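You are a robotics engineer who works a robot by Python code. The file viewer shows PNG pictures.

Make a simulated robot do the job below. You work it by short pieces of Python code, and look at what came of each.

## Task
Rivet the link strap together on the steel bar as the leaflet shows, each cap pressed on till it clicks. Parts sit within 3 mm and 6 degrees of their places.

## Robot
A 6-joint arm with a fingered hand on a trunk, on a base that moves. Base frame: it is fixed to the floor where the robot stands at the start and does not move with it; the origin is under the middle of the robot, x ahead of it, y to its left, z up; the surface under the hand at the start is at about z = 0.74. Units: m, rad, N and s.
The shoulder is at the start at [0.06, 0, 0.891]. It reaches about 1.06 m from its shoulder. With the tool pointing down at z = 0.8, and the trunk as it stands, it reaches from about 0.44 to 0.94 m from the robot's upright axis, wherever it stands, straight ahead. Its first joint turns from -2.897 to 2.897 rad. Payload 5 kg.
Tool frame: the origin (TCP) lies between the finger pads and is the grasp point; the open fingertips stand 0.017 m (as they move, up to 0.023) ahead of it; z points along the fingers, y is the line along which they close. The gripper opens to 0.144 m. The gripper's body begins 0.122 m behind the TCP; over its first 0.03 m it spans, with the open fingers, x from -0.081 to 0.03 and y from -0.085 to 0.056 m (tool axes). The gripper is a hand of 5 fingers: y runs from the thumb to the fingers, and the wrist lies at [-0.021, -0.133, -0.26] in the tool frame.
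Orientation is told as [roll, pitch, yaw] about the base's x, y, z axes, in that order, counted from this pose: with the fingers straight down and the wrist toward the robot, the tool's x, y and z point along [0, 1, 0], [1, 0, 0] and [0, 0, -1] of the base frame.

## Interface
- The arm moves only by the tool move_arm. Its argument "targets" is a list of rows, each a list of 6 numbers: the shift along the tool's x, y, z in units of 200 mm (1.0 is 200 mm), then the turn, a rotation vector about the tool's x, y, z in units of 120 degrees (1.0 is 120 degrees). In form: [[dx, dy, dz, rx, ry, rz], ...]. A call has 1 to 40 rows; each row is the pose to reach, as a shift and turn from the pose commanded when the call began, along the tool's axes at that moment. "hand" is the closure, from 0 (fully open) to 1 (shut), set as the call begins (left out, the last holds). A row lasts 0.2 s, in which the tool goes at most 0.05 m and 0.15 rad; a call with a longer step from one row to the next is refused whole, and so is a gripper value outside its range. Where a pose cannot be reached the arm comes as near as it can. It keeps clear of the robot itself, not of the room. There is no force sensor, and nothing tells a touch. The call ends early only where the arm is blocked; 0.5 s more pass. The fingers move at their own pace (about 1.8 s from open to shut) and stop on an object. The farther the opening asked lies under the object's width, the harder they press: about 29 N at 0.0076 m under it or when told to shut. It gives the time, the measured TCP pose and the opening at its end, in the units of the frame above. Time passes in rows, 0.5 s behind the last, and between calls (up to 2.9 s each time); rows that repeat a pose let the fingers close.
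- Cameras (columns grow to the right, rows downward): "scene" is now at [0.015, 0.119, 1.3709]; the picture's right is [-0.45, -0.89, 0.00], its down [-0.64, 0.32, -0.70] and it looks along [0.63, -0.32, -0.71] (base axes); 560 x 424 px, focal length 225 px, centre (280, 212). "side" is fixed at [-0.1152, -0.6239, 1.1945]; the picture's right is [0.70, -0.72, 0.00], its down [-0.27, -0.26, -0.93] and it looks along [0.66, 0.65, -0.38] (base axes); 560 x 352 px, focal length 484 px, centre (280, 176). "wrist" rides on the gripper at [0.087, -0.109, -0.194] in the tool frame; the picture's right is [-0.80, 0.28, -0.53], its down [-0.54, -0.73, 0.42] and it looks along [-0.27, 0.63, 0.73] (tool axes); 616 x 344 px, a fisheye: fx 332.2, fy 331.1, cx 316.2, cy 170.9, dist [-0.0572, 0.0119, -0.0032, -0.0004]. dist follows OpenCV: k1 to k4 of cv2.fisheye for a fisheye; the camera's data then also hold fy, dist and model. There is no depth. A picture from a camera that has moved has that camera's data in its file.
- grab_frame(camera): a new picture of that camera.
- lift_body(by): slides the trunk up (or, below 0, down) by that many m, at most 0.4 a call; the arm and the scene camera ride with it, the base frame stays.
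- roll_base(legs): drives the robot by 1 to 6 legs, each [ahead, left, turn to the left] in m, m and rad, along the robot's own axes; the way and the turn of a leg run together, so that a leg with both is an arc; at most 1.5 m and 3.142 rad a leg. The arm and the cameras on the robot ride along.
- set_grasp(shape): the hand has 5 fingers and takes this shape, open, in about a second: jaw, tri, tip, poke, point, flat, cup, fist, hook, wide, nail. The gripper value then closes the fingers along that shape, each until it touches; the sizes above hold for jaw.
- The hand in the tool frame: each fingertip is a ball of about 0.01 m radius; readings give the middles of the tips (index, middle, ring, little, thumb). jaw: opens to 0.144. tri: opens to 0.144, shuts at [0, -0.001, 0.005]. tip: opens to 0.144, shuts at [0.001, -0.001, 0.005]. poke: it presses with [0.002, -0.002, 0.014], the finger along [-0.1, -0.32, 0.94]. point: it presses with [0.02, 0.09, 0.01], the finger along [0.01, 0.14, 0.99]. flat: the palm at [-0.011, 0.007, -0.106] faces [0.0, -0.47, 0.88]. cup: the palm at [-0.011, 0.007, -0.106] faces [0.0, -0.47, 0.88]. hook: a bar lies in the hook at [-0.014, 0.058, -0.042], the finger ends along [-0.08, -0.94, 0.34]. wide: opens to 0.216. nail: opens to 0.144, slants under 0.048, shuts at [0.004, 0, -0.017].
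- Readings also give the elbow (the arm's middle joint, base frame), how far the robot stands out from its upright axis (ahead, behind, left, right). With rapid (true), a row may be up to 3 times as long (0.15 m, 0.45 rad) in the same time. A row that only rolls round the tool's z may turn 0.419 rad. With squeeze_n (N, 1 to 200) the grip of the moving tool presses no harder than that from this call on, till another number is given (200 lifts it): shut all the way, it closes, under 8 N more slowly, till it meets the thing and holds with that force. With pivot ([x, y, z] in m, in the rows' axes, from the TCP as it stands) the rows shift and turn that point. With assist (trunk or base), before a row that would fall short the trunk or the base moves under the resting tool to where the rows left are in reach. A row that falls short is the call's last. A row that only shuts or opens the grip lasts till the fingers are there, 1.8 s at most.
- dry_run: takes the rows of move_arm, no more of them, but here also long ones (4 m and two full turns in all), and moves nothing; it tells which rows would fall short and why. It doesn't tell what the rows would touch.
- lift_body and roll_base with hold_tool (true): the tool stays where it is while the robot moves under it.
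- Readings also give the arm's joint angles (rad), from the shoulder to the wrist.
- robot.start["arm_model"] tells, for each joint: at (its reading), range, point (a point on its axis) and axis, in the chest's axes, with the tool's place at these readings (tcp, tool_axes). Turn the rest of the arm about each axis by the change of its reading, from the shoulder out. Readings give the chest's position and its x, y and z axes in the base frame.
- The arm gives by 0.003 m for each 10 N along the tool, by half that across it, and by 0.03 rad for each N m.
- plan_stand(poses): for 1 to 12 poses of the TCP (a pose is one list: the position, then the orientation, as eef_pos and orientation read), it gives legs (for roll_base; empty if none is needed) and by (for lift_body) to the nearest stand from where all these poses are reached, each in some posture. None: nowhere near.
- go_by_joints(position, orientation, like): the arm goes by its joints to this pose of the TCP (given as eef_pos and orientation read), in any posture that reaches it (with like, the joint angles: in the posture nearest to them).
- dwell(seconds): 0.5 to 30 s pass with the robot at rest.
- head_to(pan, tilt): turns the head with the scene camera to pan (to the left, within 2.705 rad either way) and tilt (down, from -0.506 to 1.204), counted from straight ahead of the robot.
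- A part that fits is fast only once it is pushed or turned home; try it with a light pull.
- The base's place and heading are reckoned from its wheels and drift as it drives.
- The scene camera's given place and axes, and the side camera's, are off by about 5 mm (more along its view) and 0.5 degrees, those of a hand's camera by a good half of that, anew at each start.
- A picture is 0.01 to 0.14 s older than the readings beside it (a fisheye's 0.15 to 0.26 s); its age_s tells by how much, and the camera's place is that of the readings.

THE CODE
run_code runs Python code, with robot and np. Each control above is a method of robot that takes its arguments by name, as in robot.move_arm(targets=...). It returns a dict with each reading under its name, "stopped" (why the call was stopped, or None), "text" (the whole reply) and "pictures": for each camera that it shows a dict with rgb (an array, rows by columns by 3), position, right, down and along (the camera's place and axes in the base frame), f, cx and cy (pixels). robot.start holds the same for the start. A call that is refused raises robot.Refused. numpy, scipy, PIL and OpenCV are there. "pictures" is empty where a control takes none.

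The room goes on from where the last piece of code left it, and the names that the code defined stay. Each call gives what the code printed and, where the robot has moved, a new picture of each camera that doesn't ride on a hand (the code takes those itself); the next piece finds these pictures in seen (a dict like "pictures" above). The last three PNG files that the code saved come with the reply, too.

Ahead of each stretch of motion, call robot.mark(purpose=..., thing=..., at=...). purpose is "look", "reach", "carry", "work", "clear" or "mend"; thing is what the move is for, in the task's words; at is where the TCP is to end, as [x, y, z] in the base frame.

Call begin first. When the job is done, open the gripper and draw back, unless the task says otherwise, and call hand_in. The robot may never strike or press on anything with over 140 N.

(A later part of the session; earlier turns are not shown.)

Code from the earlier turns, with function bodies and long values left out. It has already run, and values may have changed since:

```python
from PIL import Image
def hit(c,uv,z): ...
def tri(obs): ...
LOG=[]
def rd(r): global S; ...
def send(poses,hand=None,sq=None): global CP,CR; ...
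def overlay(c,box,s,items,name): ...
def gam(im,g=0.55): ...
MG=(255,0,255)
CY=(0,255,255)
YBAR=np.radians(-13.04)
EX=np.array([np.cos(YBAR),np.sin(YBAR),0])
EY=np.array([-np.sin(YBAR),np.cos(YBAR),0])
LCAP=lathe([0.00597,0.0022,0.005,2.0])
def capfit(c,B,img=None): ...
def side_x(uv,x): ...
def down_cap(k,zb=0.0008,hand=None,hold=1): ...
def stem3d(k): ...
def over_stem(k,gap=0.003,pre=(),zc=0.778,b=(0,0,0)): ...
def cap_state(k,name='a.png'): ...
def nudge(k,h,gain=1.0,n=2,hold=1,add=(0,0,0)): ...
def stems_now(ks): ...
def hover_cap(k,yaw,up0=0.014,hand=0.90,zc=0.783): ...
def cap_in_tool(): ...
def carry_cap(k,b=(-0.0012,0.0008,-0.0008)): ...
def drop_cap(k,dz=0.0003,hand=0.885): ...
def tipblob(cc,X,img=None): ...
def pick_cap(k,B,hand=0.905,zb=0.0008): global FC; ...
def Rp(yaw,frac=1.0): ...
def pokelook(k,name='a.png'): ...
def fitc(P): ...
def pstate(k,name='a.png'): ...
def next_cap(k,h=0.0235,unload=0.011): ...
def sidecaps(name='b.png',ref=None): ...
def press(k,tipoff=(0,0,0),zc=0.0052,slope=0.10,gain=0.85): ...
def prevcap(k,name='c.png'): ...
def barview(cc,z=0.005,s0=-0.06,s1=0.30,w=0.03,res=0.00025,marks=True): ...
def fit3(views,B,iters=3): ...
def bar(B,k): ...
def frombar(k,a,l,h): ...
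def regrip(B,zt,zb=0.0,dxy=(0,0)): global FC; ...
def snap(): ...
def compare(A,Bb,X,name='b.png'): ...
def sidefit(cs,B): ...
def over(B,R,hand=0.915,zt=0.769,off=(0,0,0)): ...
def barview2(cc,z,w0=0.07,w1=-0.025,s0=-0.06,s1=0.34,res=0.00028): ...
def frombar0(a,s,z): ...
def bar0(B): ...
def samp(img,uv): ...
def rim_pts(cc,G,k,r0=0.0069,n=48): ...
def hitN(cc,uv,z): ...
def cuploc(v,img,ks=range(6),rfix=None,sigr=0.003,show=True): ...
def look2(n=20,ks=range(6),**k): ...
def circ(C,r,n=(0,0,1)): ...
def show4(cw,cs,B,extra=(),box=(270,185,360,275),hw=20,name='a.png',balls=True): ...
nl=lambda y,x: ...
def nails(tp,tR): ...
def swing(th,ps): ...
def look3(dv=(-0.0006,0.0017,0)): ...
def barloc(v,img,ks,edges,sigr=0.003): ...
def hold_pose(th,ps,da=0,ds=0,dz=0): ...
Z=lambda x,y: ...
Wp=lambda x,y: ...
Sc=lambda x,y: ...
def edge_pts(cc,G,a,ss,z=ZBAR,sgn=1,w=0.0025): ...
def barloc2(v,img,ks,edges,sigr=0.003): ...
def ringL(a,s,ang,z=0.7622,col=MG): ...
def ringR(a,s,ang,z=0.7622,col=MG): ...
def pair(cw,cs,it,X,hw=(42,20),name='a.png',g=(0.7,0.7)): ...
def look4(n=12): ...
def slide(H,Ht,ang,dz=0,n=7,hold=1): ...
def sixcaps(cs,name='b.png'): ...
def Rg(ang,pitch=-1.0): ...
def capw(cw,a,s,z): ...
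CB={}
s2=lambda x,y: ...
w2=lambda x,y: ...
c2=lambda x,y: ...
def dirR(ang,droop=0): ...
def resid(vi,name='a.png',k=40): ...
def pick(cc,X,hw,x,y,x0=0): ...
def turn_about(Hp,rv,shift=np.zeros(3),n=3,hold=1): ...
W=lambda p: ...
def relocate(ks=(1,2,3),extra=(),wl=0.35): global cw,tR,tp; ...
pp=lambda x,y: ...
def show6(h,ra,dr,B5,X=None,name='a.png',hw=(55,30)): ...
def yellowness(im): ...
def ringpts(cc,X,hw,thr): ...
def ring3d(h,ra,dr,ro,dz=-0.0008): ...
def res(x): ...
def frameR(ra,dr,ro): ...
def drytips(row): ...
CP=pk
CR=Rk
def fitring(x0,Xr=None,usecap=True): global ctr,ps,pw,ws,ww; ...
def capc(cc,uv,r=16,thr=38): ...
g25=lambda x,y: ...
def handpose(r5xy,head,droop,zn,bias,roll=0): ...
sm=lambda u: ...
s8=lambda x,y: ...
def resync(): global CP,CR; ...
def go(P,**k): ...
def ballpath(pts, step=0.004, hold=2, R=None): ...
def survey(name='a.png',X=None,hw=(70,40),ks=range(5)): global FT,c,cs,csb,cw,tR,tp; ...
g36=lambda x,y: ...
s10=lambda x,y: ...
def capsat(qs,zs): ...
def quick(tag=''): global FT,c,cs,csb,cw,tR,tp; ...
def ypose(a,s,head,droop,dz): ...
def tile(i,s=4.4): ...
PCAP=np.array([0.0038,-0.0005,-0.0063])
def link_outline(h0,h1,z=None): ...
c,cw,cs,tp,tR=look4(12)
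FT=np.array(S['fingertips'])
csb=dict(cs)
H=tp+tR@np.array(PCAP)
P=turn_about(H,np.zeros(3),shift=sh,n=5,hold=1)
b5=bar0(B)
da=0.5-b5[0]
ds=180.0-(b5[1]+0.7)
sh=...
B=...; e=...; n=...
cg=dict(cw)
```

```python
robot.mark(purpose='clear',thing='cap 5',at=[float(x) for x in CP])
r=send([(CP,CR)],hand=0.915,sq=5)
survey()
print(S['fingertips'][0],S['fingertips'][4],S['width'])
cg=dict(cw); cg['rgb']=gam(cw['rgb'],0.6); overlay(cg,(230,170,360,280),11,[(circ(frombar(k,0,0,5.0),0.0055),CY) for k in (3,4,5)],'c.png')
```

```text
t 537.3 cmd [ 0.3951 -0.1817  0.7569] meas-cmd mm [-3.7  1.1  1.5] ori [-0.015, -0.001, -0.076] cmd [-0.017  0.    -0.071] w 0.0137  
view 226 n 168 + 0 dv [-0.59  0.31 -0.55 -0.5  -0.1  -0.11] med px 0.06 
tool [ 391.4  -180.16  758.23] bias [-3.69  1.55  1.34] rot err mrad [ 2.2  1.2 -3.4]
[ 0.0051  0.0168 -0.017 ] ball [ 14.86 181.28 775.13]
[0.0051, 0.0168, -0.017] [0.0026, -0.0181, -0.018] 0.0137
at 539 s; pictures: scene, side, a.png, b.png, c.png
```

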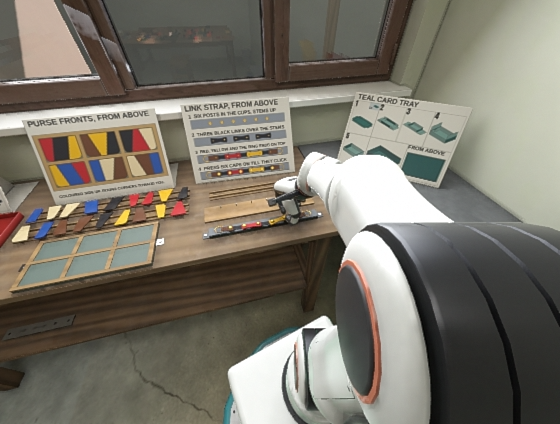

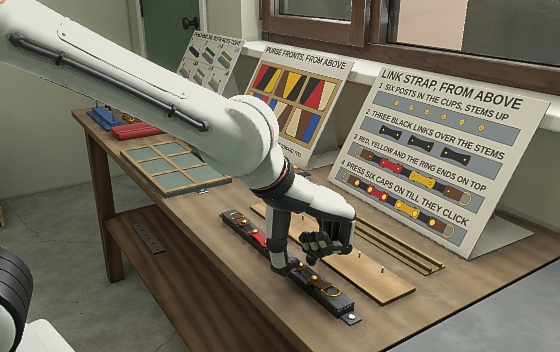

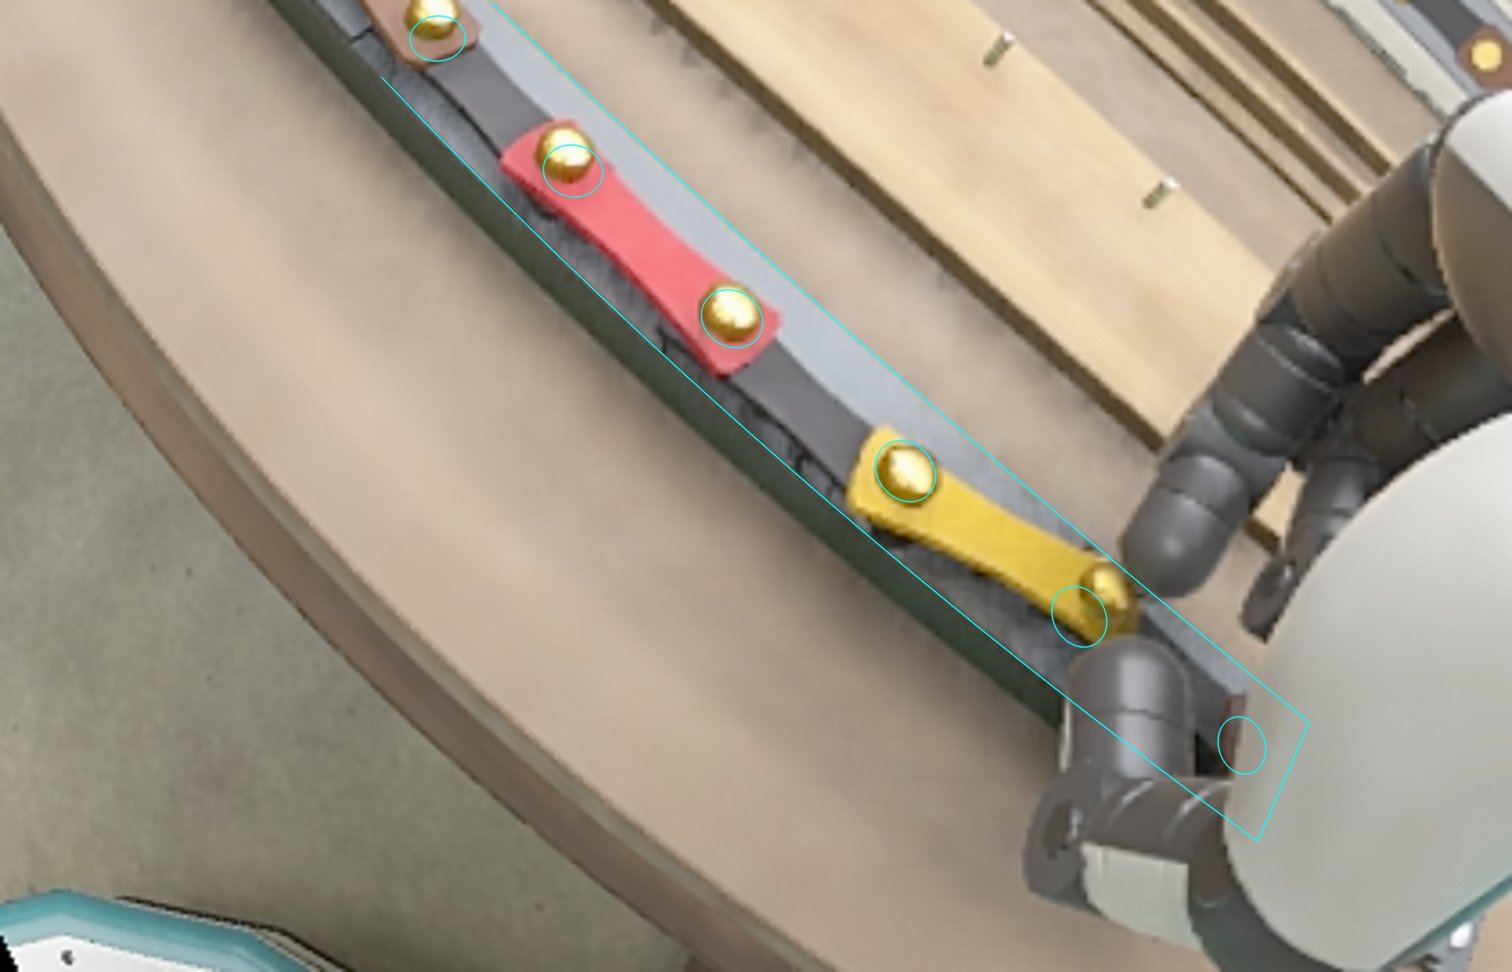

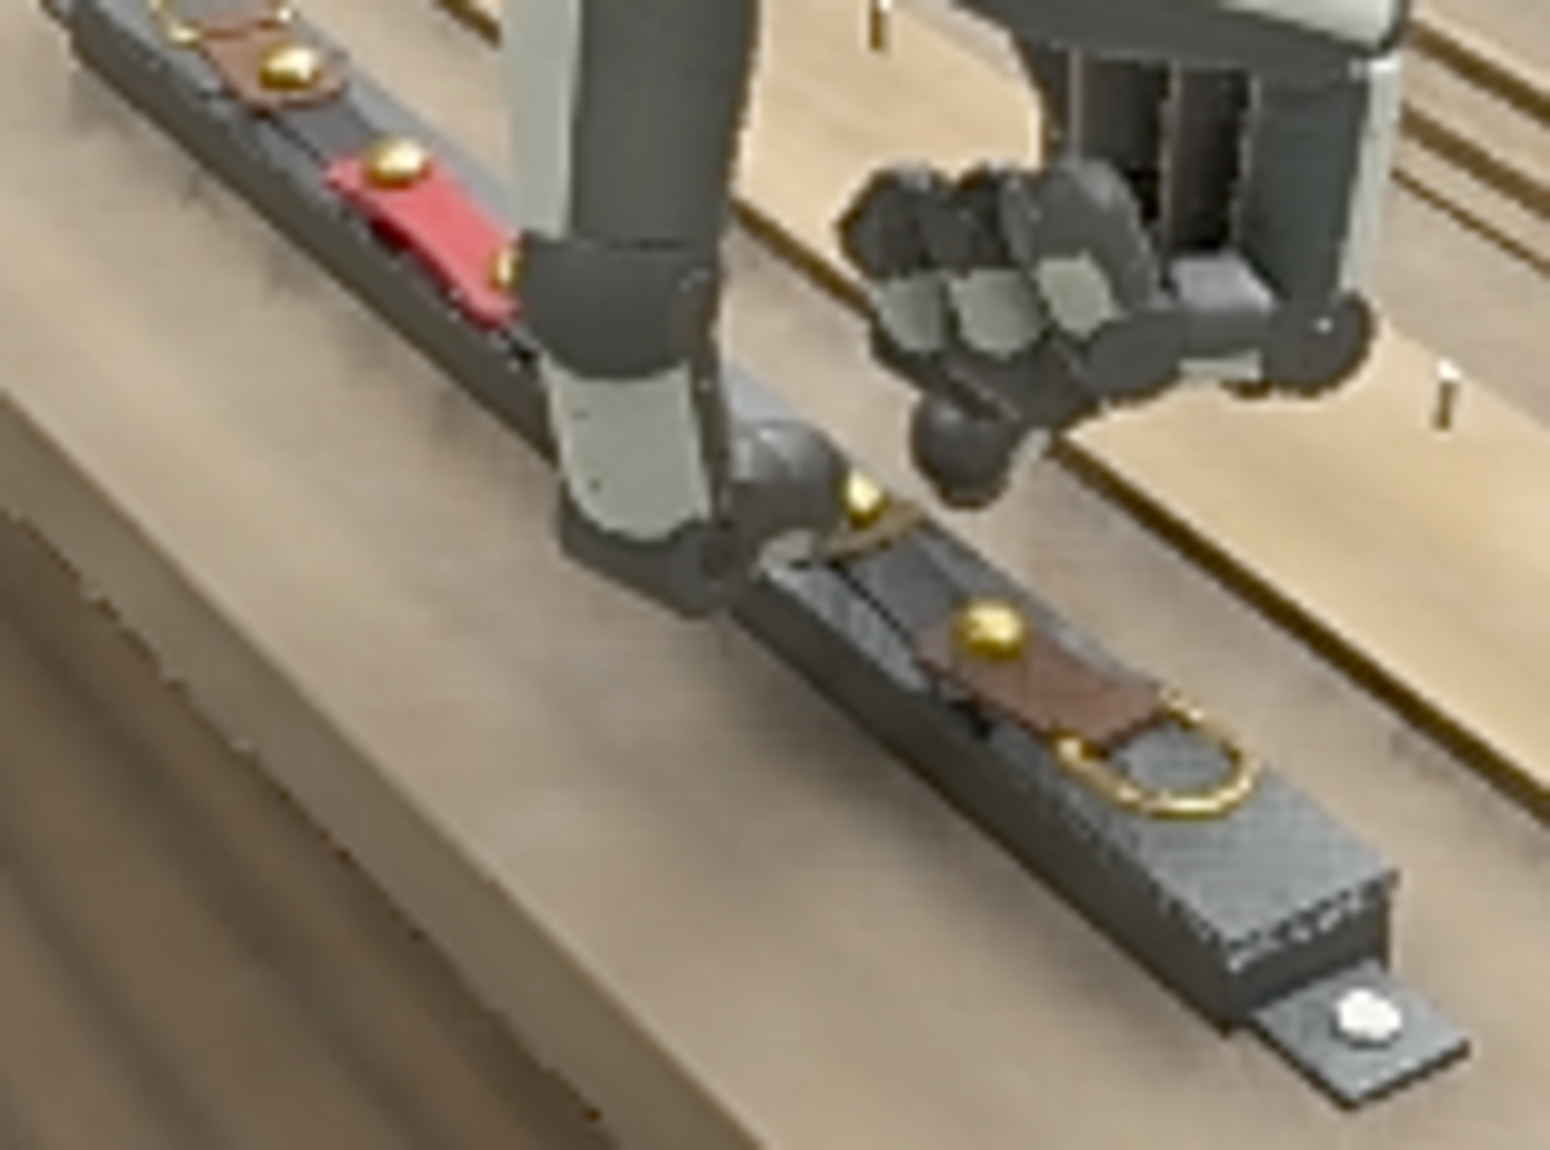

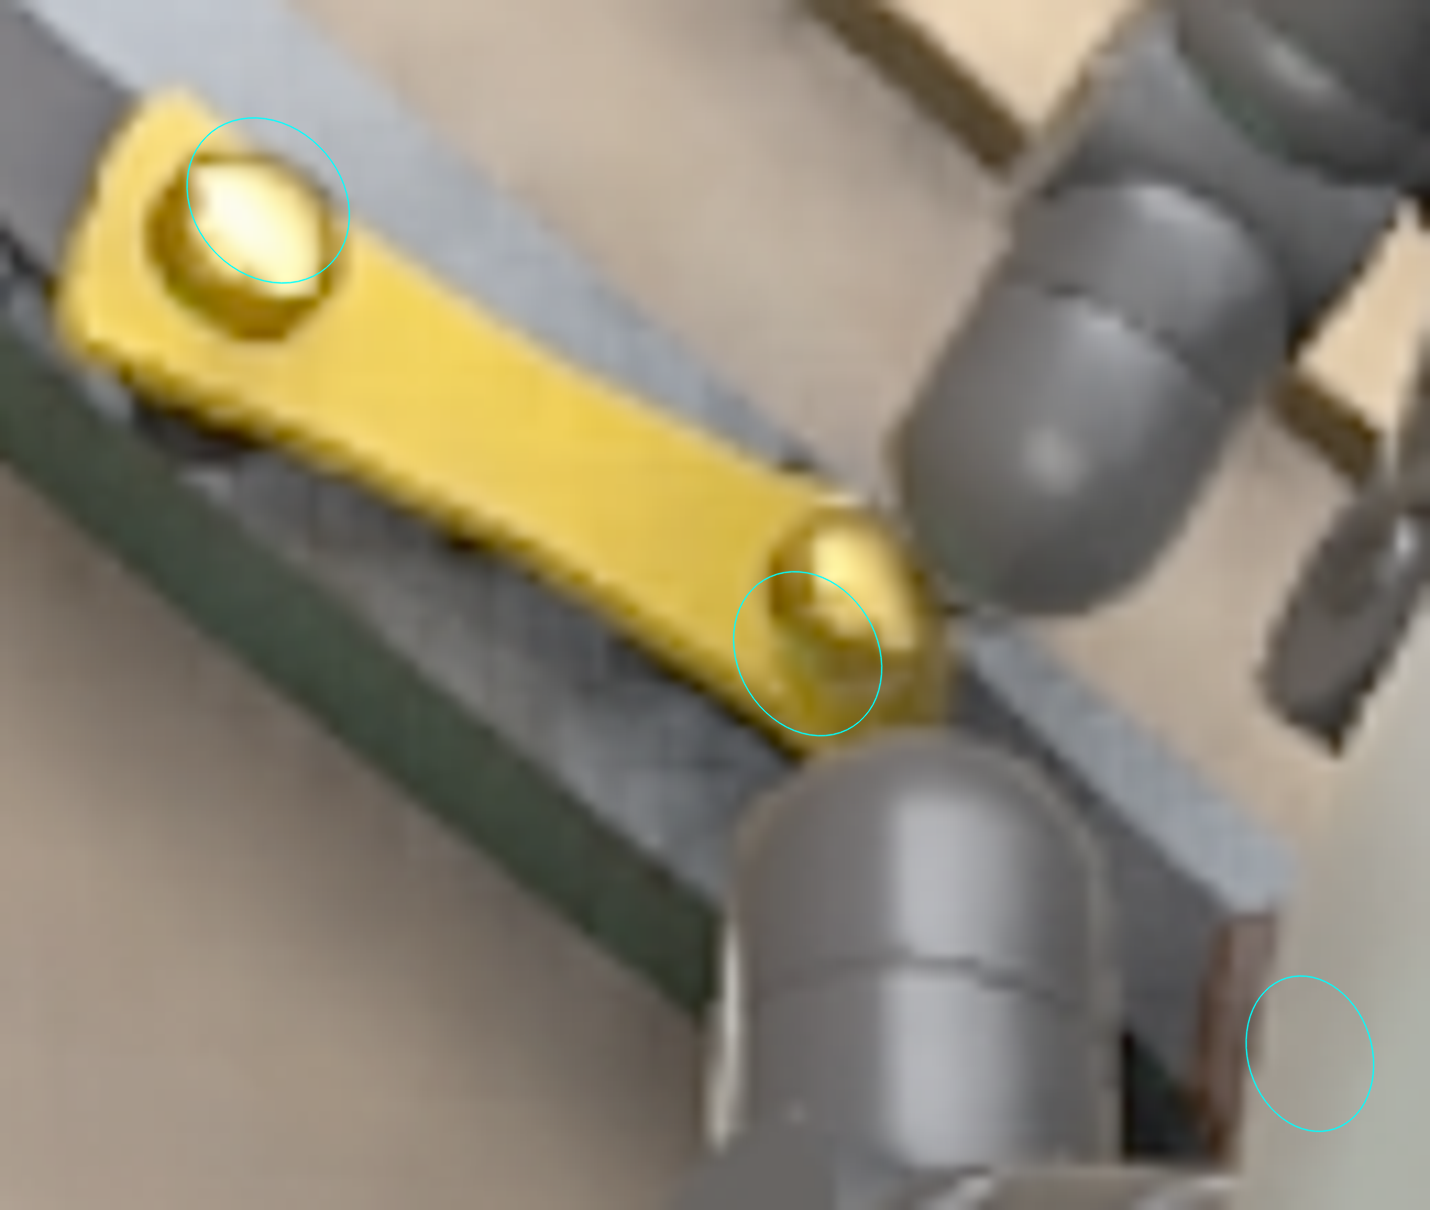

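```python
c11=lambda x,y:np.array([230+(x+0.5)/11-0.5,170+(y+0.5)/11-0.5])
try:
    X=tri([(cw,c11(850,590)),(csb,s10(862,495))]); print(X)
except Exception as e: print(e)
for i,sg in ((0,-1),(4,1)):
    Bc=tp+tR@FT[i]; print('ball',bar0(Bc))
print('LCAP range',LCAP.min(0),LCAP.max(0))
```

```text
(array([ 0.39887564, -0.17164792,  0.76267667]), [array([-0.42,  0.38]), array([ 0.18, -0.17])])
ball [ 14.86 181.28 775.13]
ball [-19.24 189.08 776.21]
LCAP range [-0.00597 -0.00597  0.     ] [0.00597 0.00597 0.005  ]
at 539 s; pictures: none, as the robot has not moved
```

```python
print(bar0(X[0]))
NL=nails(tp,tR)
for n_,_ in NL: print([bar0(p) for p in n_])
it=NL+[(circ(frombar(k,0,0,5.0),0.006),MG) for k in (3,4,5)]+[(X[0],(255,0,0))]
cg=dict(cw); cg['rgb']=gam(cw['rgb'],0.6); overlay(cg,(270,190,350,260),18,it,'a.png')
cg=dict(csb); cg['rgb']=gam(csb['rgb'],0.55); overlay(cg,(280,245,330,290),28,it,'b.png')
print(S['joint angles'],S['eef_pos'])
```

```text
[  4.42 179.17 762.68]
[array([  8.77, 186.43, 765.  ]), array([  7.54, 178.52, 764.88])]
[array([-11.9 , 192.16, 765.07]), array([-13.13, 184.25, 764.95])]
[0.475, -0.25, 0.0, 2.353, 0.361, 0.557, -0.93] [0.3914, -0.1806, 0.7584]
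at 539 s; pictures: a.png, b.png
```

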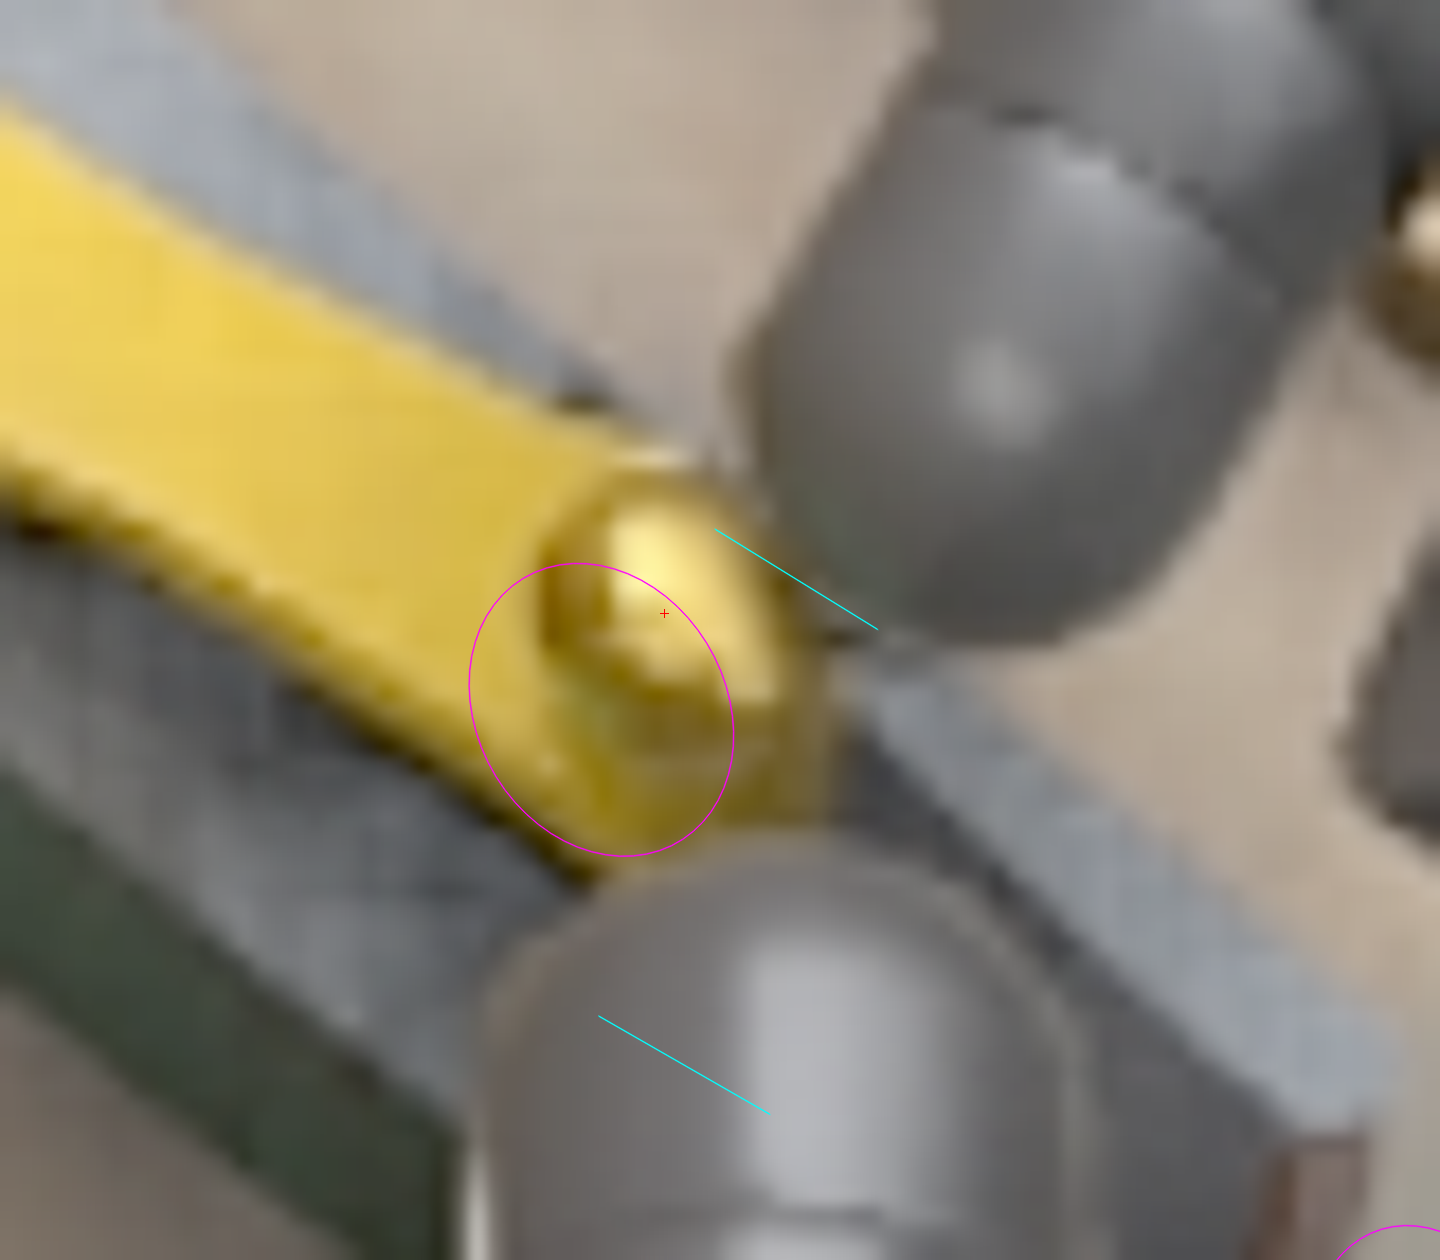

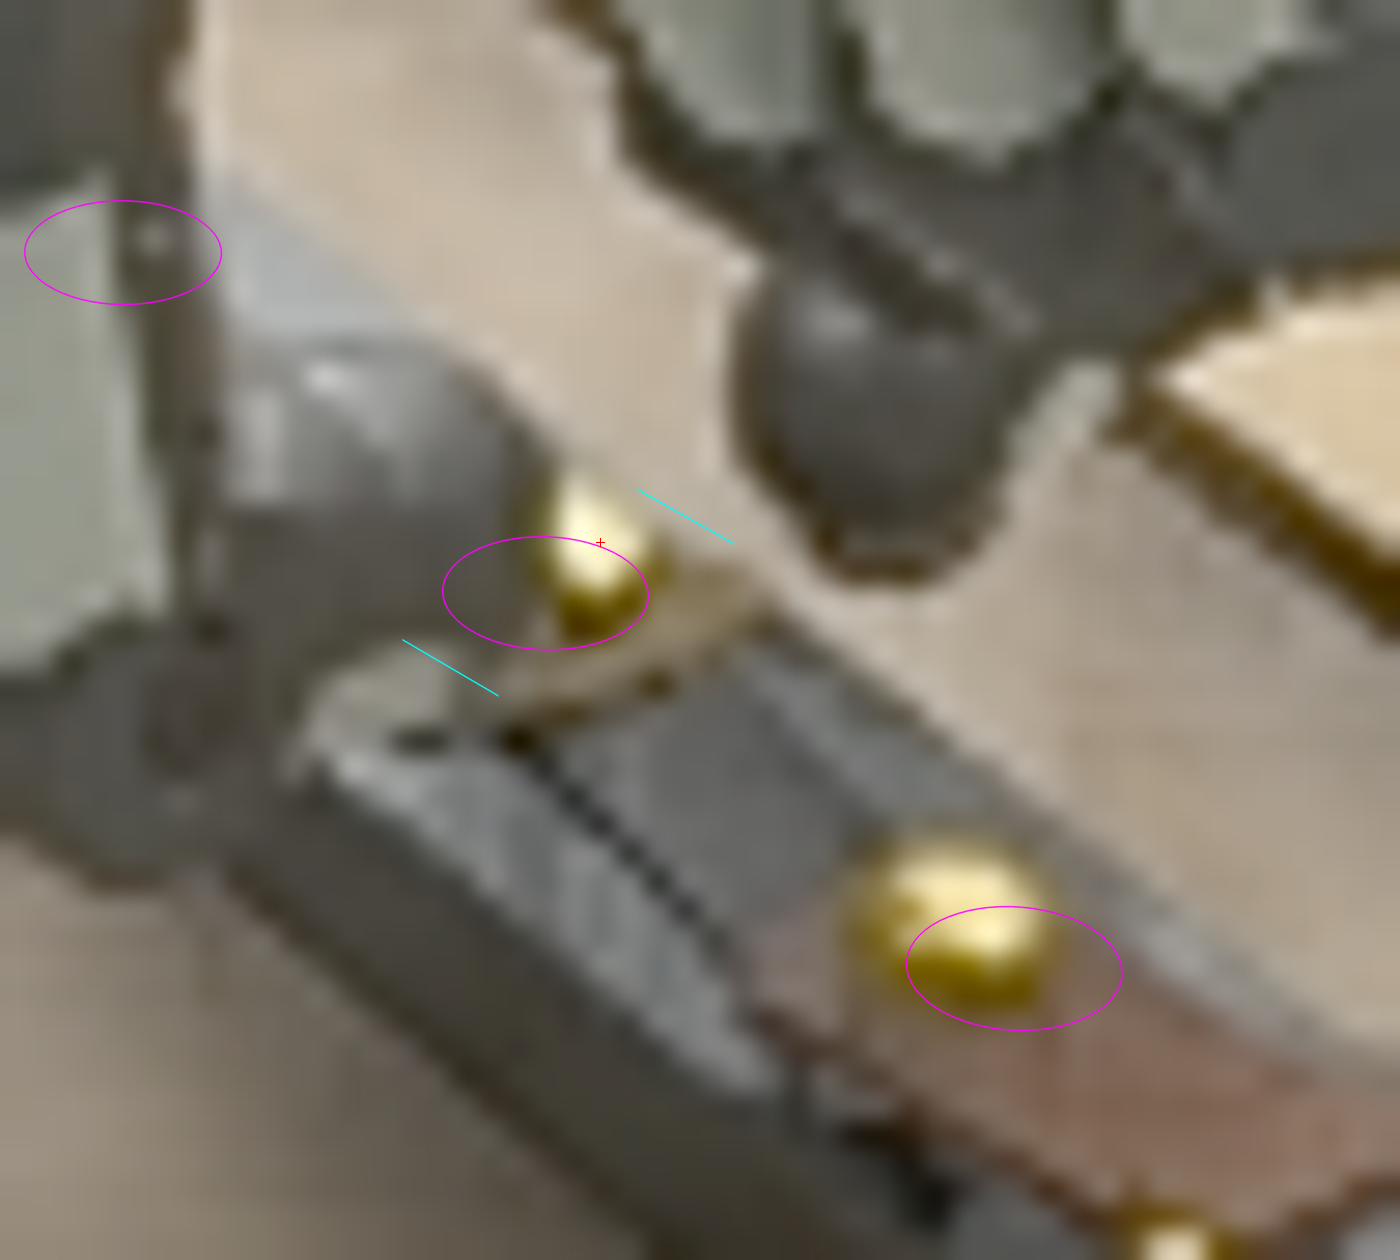

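```python
print(len(LOG), LOG[-1].keys())
for e in LOG:
    if e.get('shape')=='nail' and e['t']>330 and 'CP' in e:
        ft=np.array(e['fingertips'])*1000
        print(e['t'],'cmd',bar0(e['CP']),'err',np.round((np.array(e['eef_pos'])-e['CP'])*1000,1),'yaw',round(np.degrees(e['orientation'][2]-YBAR),1),'w',round(e['width']*1000,1),'ix',ft[0].round(1),'th',ft[4].round(1))
```

```text
s(['stopped', 'text', 't', 'eef_pos', 'orientation', 'width', 'shape', 'fingertips', 'joint angles', 'elbow', "joints allow a turn about the tool's z of", 'trunk travel left (down, up)', 'robot x, y, heading', 'stands out', 'chest position', 'chest axes', 'head pan, tilt', 'CP', 'CR'])
330.4 cmd [ 49.89 188.09 782.35] err [1.  0.7 0.3] yaw 110.2 w 0.2 ix [  5.2   8.6 -16.5] th [  2.8  -7.9 -17.9]
331.7 cmd [ 48.6  188.05 745.2 ] err [0.5 0.5 0. ] yaw 110.0 w 9.3 ix [  4.2  15.3 -16.3] th [  3.  -16.7 -17.8]
333.1 cmd [ 48.35 191.44 739.07] err [ 0.3 -0.3  1.3] yaw 110.0 w 9.8 ix [  4.2  15.3 -16.3] th [  3.  -16.7 -17.8]
334.4 cmd [ 48.35 191.44 737.87] err [-0.6  0.9  1.8] yaw 110.0 w 7.5 ix [  4.5  13.8 -16.8] th [  2.4 -13.  -18.7]
336.7 cmd [ 48.35 191.44 745.87] err [-0.   1.   0.1] yaw 110.0 w 5.1 ix [  5.1  12.9 -15.8] th [  4.4 -13.  -18.3]
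339.1 cmd [ 48.35 191.44 769.87] err [-1.3 -1.3 -0.2] yaw 110.0 w 4.7 ix [  5.1  12.9 -15.8] th [  4.2 -11.5 -18.7]
343.9 cmd [  6.1  188.27 769.87] err [ 1.   1.1 -0.5] yaw 96.5 w 1.6 ix [  5.6  12.6 -16.3] th [  3.3  -9.8 -18. ]
346.5 cmd [  7.6  172.27 758.07] err [-0.2 -0.4  1.2] yaw 96.5 w 1.5 ix [  5.6  12.6 -16.3] th [  3.3  -9.8 -18. ]
348.0 cmd [  7.6  172.27 758.07] err [-0.6 -0.4  1.2] yaw 96.6 w 25.9 ix [  2.   25.8 -16.3] th [  3.6 -20.7 -18.3]
350.7 cmd [  6.71 164.32 755.47] err [ 1.2 -0.3  2.2] yaw 96.6 w 20.2 ix [  4.1  20.5 -16.7] th [  3.6 -20.7 -18.3]
352.4 cmd [  5.92 157.37 756.17] err [-2.1  0.5  2.3] yaw 96.6 w 12.5 ix [  5.3  20.8 -16.6] th [  3.  -10.3 -17.7]
354.8 cmd [  8.76 153.16 767.72] err [-0.1  0.2  0.7] yaw 97.0 w 5.2 ix [  4.9  17.4 -15.7] th [  3.2  -5.8 -19. ]
358.1 cmd [ 12.68 137.11 758.91] err [-0.5 -0.5 -0.2] yaw 116.2 w 2.7 ix [  5.2  16.1 -15.8] th [  3.   -5.1 -19.3]
364.5 cmd [ 13.78 136.81 754.31] err [ 0.1 -0.4  1.5] yaw 116.1 w 3.7 ix [  4.4  15.7 -17.5] th [  2.6  -4.8 -18.4]
367.3 cmd [ 13.78 136.81 753.31] err [0.1 0.2 0.6] yaw 116.3 w 22.5 ix [  4.7  23.  -15.5] th [  3.1 -22.1 -18. ]
373.0 cmd [ 12.9  135.02 767.31] err [ 0.7  0.4 -1.2] yaw 116.3 w 22.2 ix [  4.   22.  -16.2] th [  3.1 -22.1 -18. ]
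377.1 cmd [ -6.17 -13.52 768.  ] err [-0.1 -0.7 -0.5] yaw 12.8 w 22.2 ix [  4.   22.  -16.2] th [  3.1 -22.1 -18. ]
378.5 cmd [ -7.15 -14.46 752.59] err [ 0.8  0.8 -0.4] yaw 12.8 w 22.2 ix [  4.   22.  -16.2] th [  3.1 -22.1 -18. ]
380.0 cmd [ -7.15 -14.46 752.29] err [0.8 0.9 0. ] yaw 12.8 w 6.4 ix [  4.5  10.5 -17.3] th [  3.  -15.3 -19.7]
382.1 cmd [  6.47 -14.53 752.29] err [-0.6  0.1  0.8] yaw 0.7 w 0.2 ix [  5.    6.  -16.7] th [  2.9 -10.3 -20.6]
383.9 cmd [ 11.99 -15.22 754.89] err [-0.2  0.9  0.5] yaw 0.7 w 0.2 ix [  5.8   6.1 -16. ] th [  3.3 -10.  -19.1]
385.6 cmd [ 11.99 -15.22 755.19] err [-0.1 -1.5  0.1] yaw 0.7 w 19.3 ix [  4.6  21.2 -15. ] th [  3.  -19.8 -17.8]
387.7 cmd [ 22.19 -15.22 766.19] err [0.1 0.2 0.1] yaw 0.7 w 19.4 ix [  4.1  20.  -15.5] th [  3.  -19.8 -17.8]
389.4 cmd [ -5.03  71.26 765.5 ] err [0.5 0.1 0. ] yaw -7.9 w 19.4 ix [  4.1  20.  -15.5] th [  3.  -19.8 -17.8]
390.5 cmd [ -6.17  70.42 750.55] err [-1.2 -1.   0. ] yaw -7.9 w 19.4 ix [  4.1  20.  -15.5] th [  3.  -19.8 -17.8]
392.0 cmd [ -6.17  70.42 750.55] err [-0.2 -1.5  0.2] yaw -7.9 w 7.0 ix [  5.2  11.8 -16.6] th [  3.8 -14.9 -19.1]
394.5 cmd [  1.44  70.81 750.95] err [-0.   0.3  0.8] yaw -2.1 w 0.2 ix [  5.1   8.2 -14.8] th [  3.6 -10.4 -18.2]
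416.2 cmd [  1.84  70.81 749.15] err [-1.5  0.8  0.8] yaw -2.1 w 6.0 ix [  4.9  12.9 -17.2] th [  2.6 -13.6 -18.1]
426.9 cmd [  3.43  70.85 748.95] err [-0.2  0.7  1.6] yaw -3.2 w 5.2 ix [  4.9  12.9 -17.2] th [  2.6 -13.6 -18.1]
431.8 cmd [  3.43  70.85 749.25] err [ 0.4 -1.  -0.4] yaw -3.1 w 20.9 ix [  4.6  20.7 -14.7] th [  2.2 -21.1 -17.7]
434.0 cmd [ -4.9  204.81 766.5 ] err [-0.1  0.3 -1.2] yaw -16.3 w 18.2 ix [  4.3  19.8 -15.4] th [  2.5 -20.  -17.8]
435.3 cmd [ -5.14 205.39 750.9 ] err [ 0.4 -1.1  0.1] yaw -19.4 w 18.2 ix [  4.3  19.8 -15.4] th [  2.5 -20.  -17.8]
436.6 cmd [ -5.14 205.39 750.3 ] err [ 0.3 -1.1  0.3] yaw -19.4 w 7.9 ix [  4.8  13.4 -17. ] th [  4.  -14.4 -19.1]
438.7 cmd [  2.88 206.8  750.3 ] err [-0.8  0.  -1.3] yaw 0.7 w 5.7 ix [  4.5  12.5 -16. ] th [  3.1 -14.3 -18.8]
440.5 cmd [ -7.04 204.71 752.12] err [-0.6 -1.5 -0.5] yaw -20.6 w 12.7 ix [  4.3  17.1 -15.9] th [  3.4 -16.8 -18.3]
441.9 cmd [ -7.04 204.71 760.12] err [-1.2 -0.5 -0.1] yaw -20.5 w 12.8 ix [  4.3  17.1 -15.9] th [  3.4 -16.8 -18.3]
443.1 cmd [-16.99 201.59 752.2 ] err [-0.7 -1.3 -1.4] yaw -41.2 w 15.7 ix [  3.7  19.2 -16. ] th [  3.2 -20.5 -17.9]
444.2 cmd [-16.64 201.3  749.6 ] err [-0.1 -0.1 -1. ] yaw -41.0 w 16.1 ix [  4.2  18.2 -16.2] th [  3.2 -20.5 -17.9]
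445.3 cmd [-16.64 201.3  749.6 ] err [ 0.1 -0.  -1.5] yaw -41.0 w 6.5 ix [  4.8  12.3 -16.5] th [  4.4 -14.2 -18. ]
447.0 cmd [-17.14 201.73 753.18] err [-1.1  1.  -1.1] yaw -40.8 w 0.0 ix [  5.    8.2 -16. ] th [  3.  -10.3 -19. ]
465.1 cmd [-17.14 201.73 761.18] err [-1.6 -1.6 -0.1] yaw -40.9 w 0.0 ix [  5.    7.2 -16.8] th [  2.4 -10.  -18.1]
466.4 cmd [-55.81 213.48 754.  ] err [-0.6 -0.6 -1.8] yaw -49.0 w 31.5 ix [  3.2  26.3 -15.7] th [  2.5 -28.4 -16.4]
468.0 cmd [-55.22 211.52 741.1 ] err [-1.7 -0.6 -1.6] yaw -50.3 w 31.5 ix [  3.2  26.3 -15.7] th [  2.5 -28.4 -16.4]
469.3 cmd [-55.22 211.52 740.1 ] err [-1.6 -0.3 -0.7] yaw -50.3 w 15.3 ix [  5.2  16.  -16.8] th [  3.7 -19.7 -18.3]
471.2 cmd [-55.22 211.52 756.9 ] err [ 0.4 -1.1  1. ] yaw -50.3 w 13.0 ix [  3.2  17.3 -15.8] th [  3.1 -18.2 -16.3]
472.0 cmd [-51.79 210.26 756.01] err [-1.8 -0.9 -0.5] yaw -49.8 w 25.0 ix [  3.3  23.9 -15.7] th [  3.1 -25.8 -16.8]
473.4 cmd [-53.65 209.58 743.8 ] err [-0.7 -0.2  1. ] yaw -47.4 w 25.1 ix [  3.3  23.9 -15.7] th [  3.1 -25.8 -16.8]
474.1 cmd [-53.1  209.76 741.2 ] err [0.2 1.5 1. ] yaw -47.4 w 25.1 ix [  3.3  23.9 -15.7] th [  3.1 -25.8 -16.8]
475.2 cmd [-53.1  209.76 741.2 ] err [0.2 1.5 1.3] yaw -47.4 w 10.1 ix [  4.3  14.  -16. ] th [  3.3 -18.6 -18.1]
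478.6 cmd [-53.1  209.76 753.2 ] err [0.8 0.1 0.7] yaw -47.3 w 0.1 ix [  6.6   4.9 -16. ] th [  3.1  -8.7 -19.2]
480.8 cmd [-45.94 176.4  752.36] err [-0.3  1.3 -1.8] yaw -88.7 w 19.2 ix [  4.   20.4 -15. ] th [  3.2 -21.3 -17.6]
482.3 cmd [-40.85 177.57 740.51] err [0.1 0.3 0.5] yaw -84.2 w 19.2 ix [  4.   20.4 -15. ] th [  3.2 -21.3 -17.6]
483.4 cmd [-41.33 177.63 740.36] err [-0.6  0.6  1. ] yaw -84.2 w 3.9 ix [  4.6  12.3 -15.6] th [  2.8 -11.3 -17.6]
484.8 cmd [-44.52 179.28 756.68] err [-0.7  2.1  0.5] yaw -81.8 w 0.0 ix [  5.    9.2 -17.3] th [  2.8  -7.6 -18.5]
486.8 cmd [-48.97 175.1  803.  ] err [-0.5 -0.1 -0.3] yaw -37.3 w 0.0 ix [  4.8   7.7 -15.5] th [  2.8  -7.6 -18.5]
521.4 cmd [ -2.74 156.93 753.8 ] err [-0.3 -0.1 -0.6] yaw 0.5 w 17.3 ix [  4.5  19.6 -16.3] th [  3.2 -20.6 -18.3]
522.1 cmd [ -1.84 156.93 754.3 ] err [-0.8  1.5  0.8] yaw 0.5 w 5.7 ix [  5.2  11.9 -14.5] th [  3.  -14.3 -17.2]
523.4 cmd [ -1.83 157.46 767.58] err [-2.   0.3  1.3] yaw 0.5 w 0.2 ix [  4.5   6.3 -17. ] th [  3.  -11.6 -18. ]
524.6 cmd [  4.45 176.91 762.7 ] err [0.3 2.5 1. ] yaw -0.1 w 14.0 ix [  3.6  18.1 -15. ] th [  2.5 -19.5 -17. ]
525.9 cmd [  2.52 178.59 755.83] err [0.3 1.  0.9] yaw -0.1 w 10.4 ix [  5.5  16.1 -16.3] th [  2.8 -16.1 -18.4]
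527.6 cmd [  2.52 178.59 755.83] err [0.3 1.  1.3] yaw -0.1 w 4.6 ix [  4.8  12.4 -15.8] th [  3.3 -13.6 -18.3]
529.0 cmd [  2.52 178.08 767.14] err [ 1.   1.2 -1.6] yaw -0.3 w 1.2 ix [  5.8  11.3 -15.8] th [  3.5 -12.9 -17.1]
531.4 cmd [ 13.68 179.15 767.14] err [ 0.4  0.3 -0.3] yaw 8.6 w 1.2 ix [  5.   10.2 -16.7] th [  3.6 -10.2 -18.3]
532.7 cmd [ 11.63 178.29 757.09] err [1.  0.7 1.3] yaw 8.7 w 1.6 ix [  5.7   8.6 -16.3] th [  3.9  -8.8 -18.8]
534.3 cmd [  7.63 183.79 756.59] err [0.9 0.6 2. ] yaw 8.7 w 1.5 ix [  5.7   8.6 -16.3] th [  4.4  -8.8 -20. ]
536.0 cmd [  3.01 189.83 756.89] err [-0.7  0.7  1.1] yaw 8.7 w 1.5 ix [  5.3  10.  -16.3] th [  2.6 -10.9 -18.6]
537.3 cmd [  3.01 189.83 756.89] err [-3.7  1.1  1.5] yaw 8.7 w 13.7 ix [  5.1  16.8 -17. ] th [  2.6 -18.1 -18. ]
at 539 s; pictures: none, as the robot has not moved
```

```python
sh=-0.006*EY+np.array([0,0,0.003])
robot.mark(purpose='clear',thing='cap 5',at=[float(x) for x in CP+sh])
P=[(CP+np.array([sh[0]*f,sh[1]*f,sh[2]*g]),CR) for f,g in ((0.15,0.1),(0.45,0.25),(0.8,0.6),(1,1))]
r=go(P)
survey()
print(S['fingertips'][0],S['fingertips'][4],S['width'])
cg=dict(cw); cg['rgb']=gam(cw['rgb'],0.6); overlay(cg,(220,160,350,270),11,[(circ(frombar(k,0,0,5.0),0.006),CY) for k in (3,4,5)]+nails(tp,tR),'c.png')
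```

```text
t 540.5 cmd [ 0.3937 -0.1876  0.7599] meas-cmd mm [0.3 1.4 1.4] ori [-0.019, 0.001, -0.076] cmd [-0.017  0.    -0.071] w 0.0147  
view 227 n 166 + 0 dv [ 0.3   1.11 -1.26  0.32  0.94  1.05] med px 0.07 
tool [ 393.86 -185.3   759.27] bias [ 0.12  2.25 -0.63] rot err mrad [-1.2  1.  -5.2]
[ 0.0037  0.0179 -0.0155] ball [ 19.72 186.95 774.68]
[0.0037, 0.0179, -0.0155] [0.0026, -0.0181, -0.018] 0.0147
at 540 s; pictures: scene, side, a.png, b.png, c.png
```

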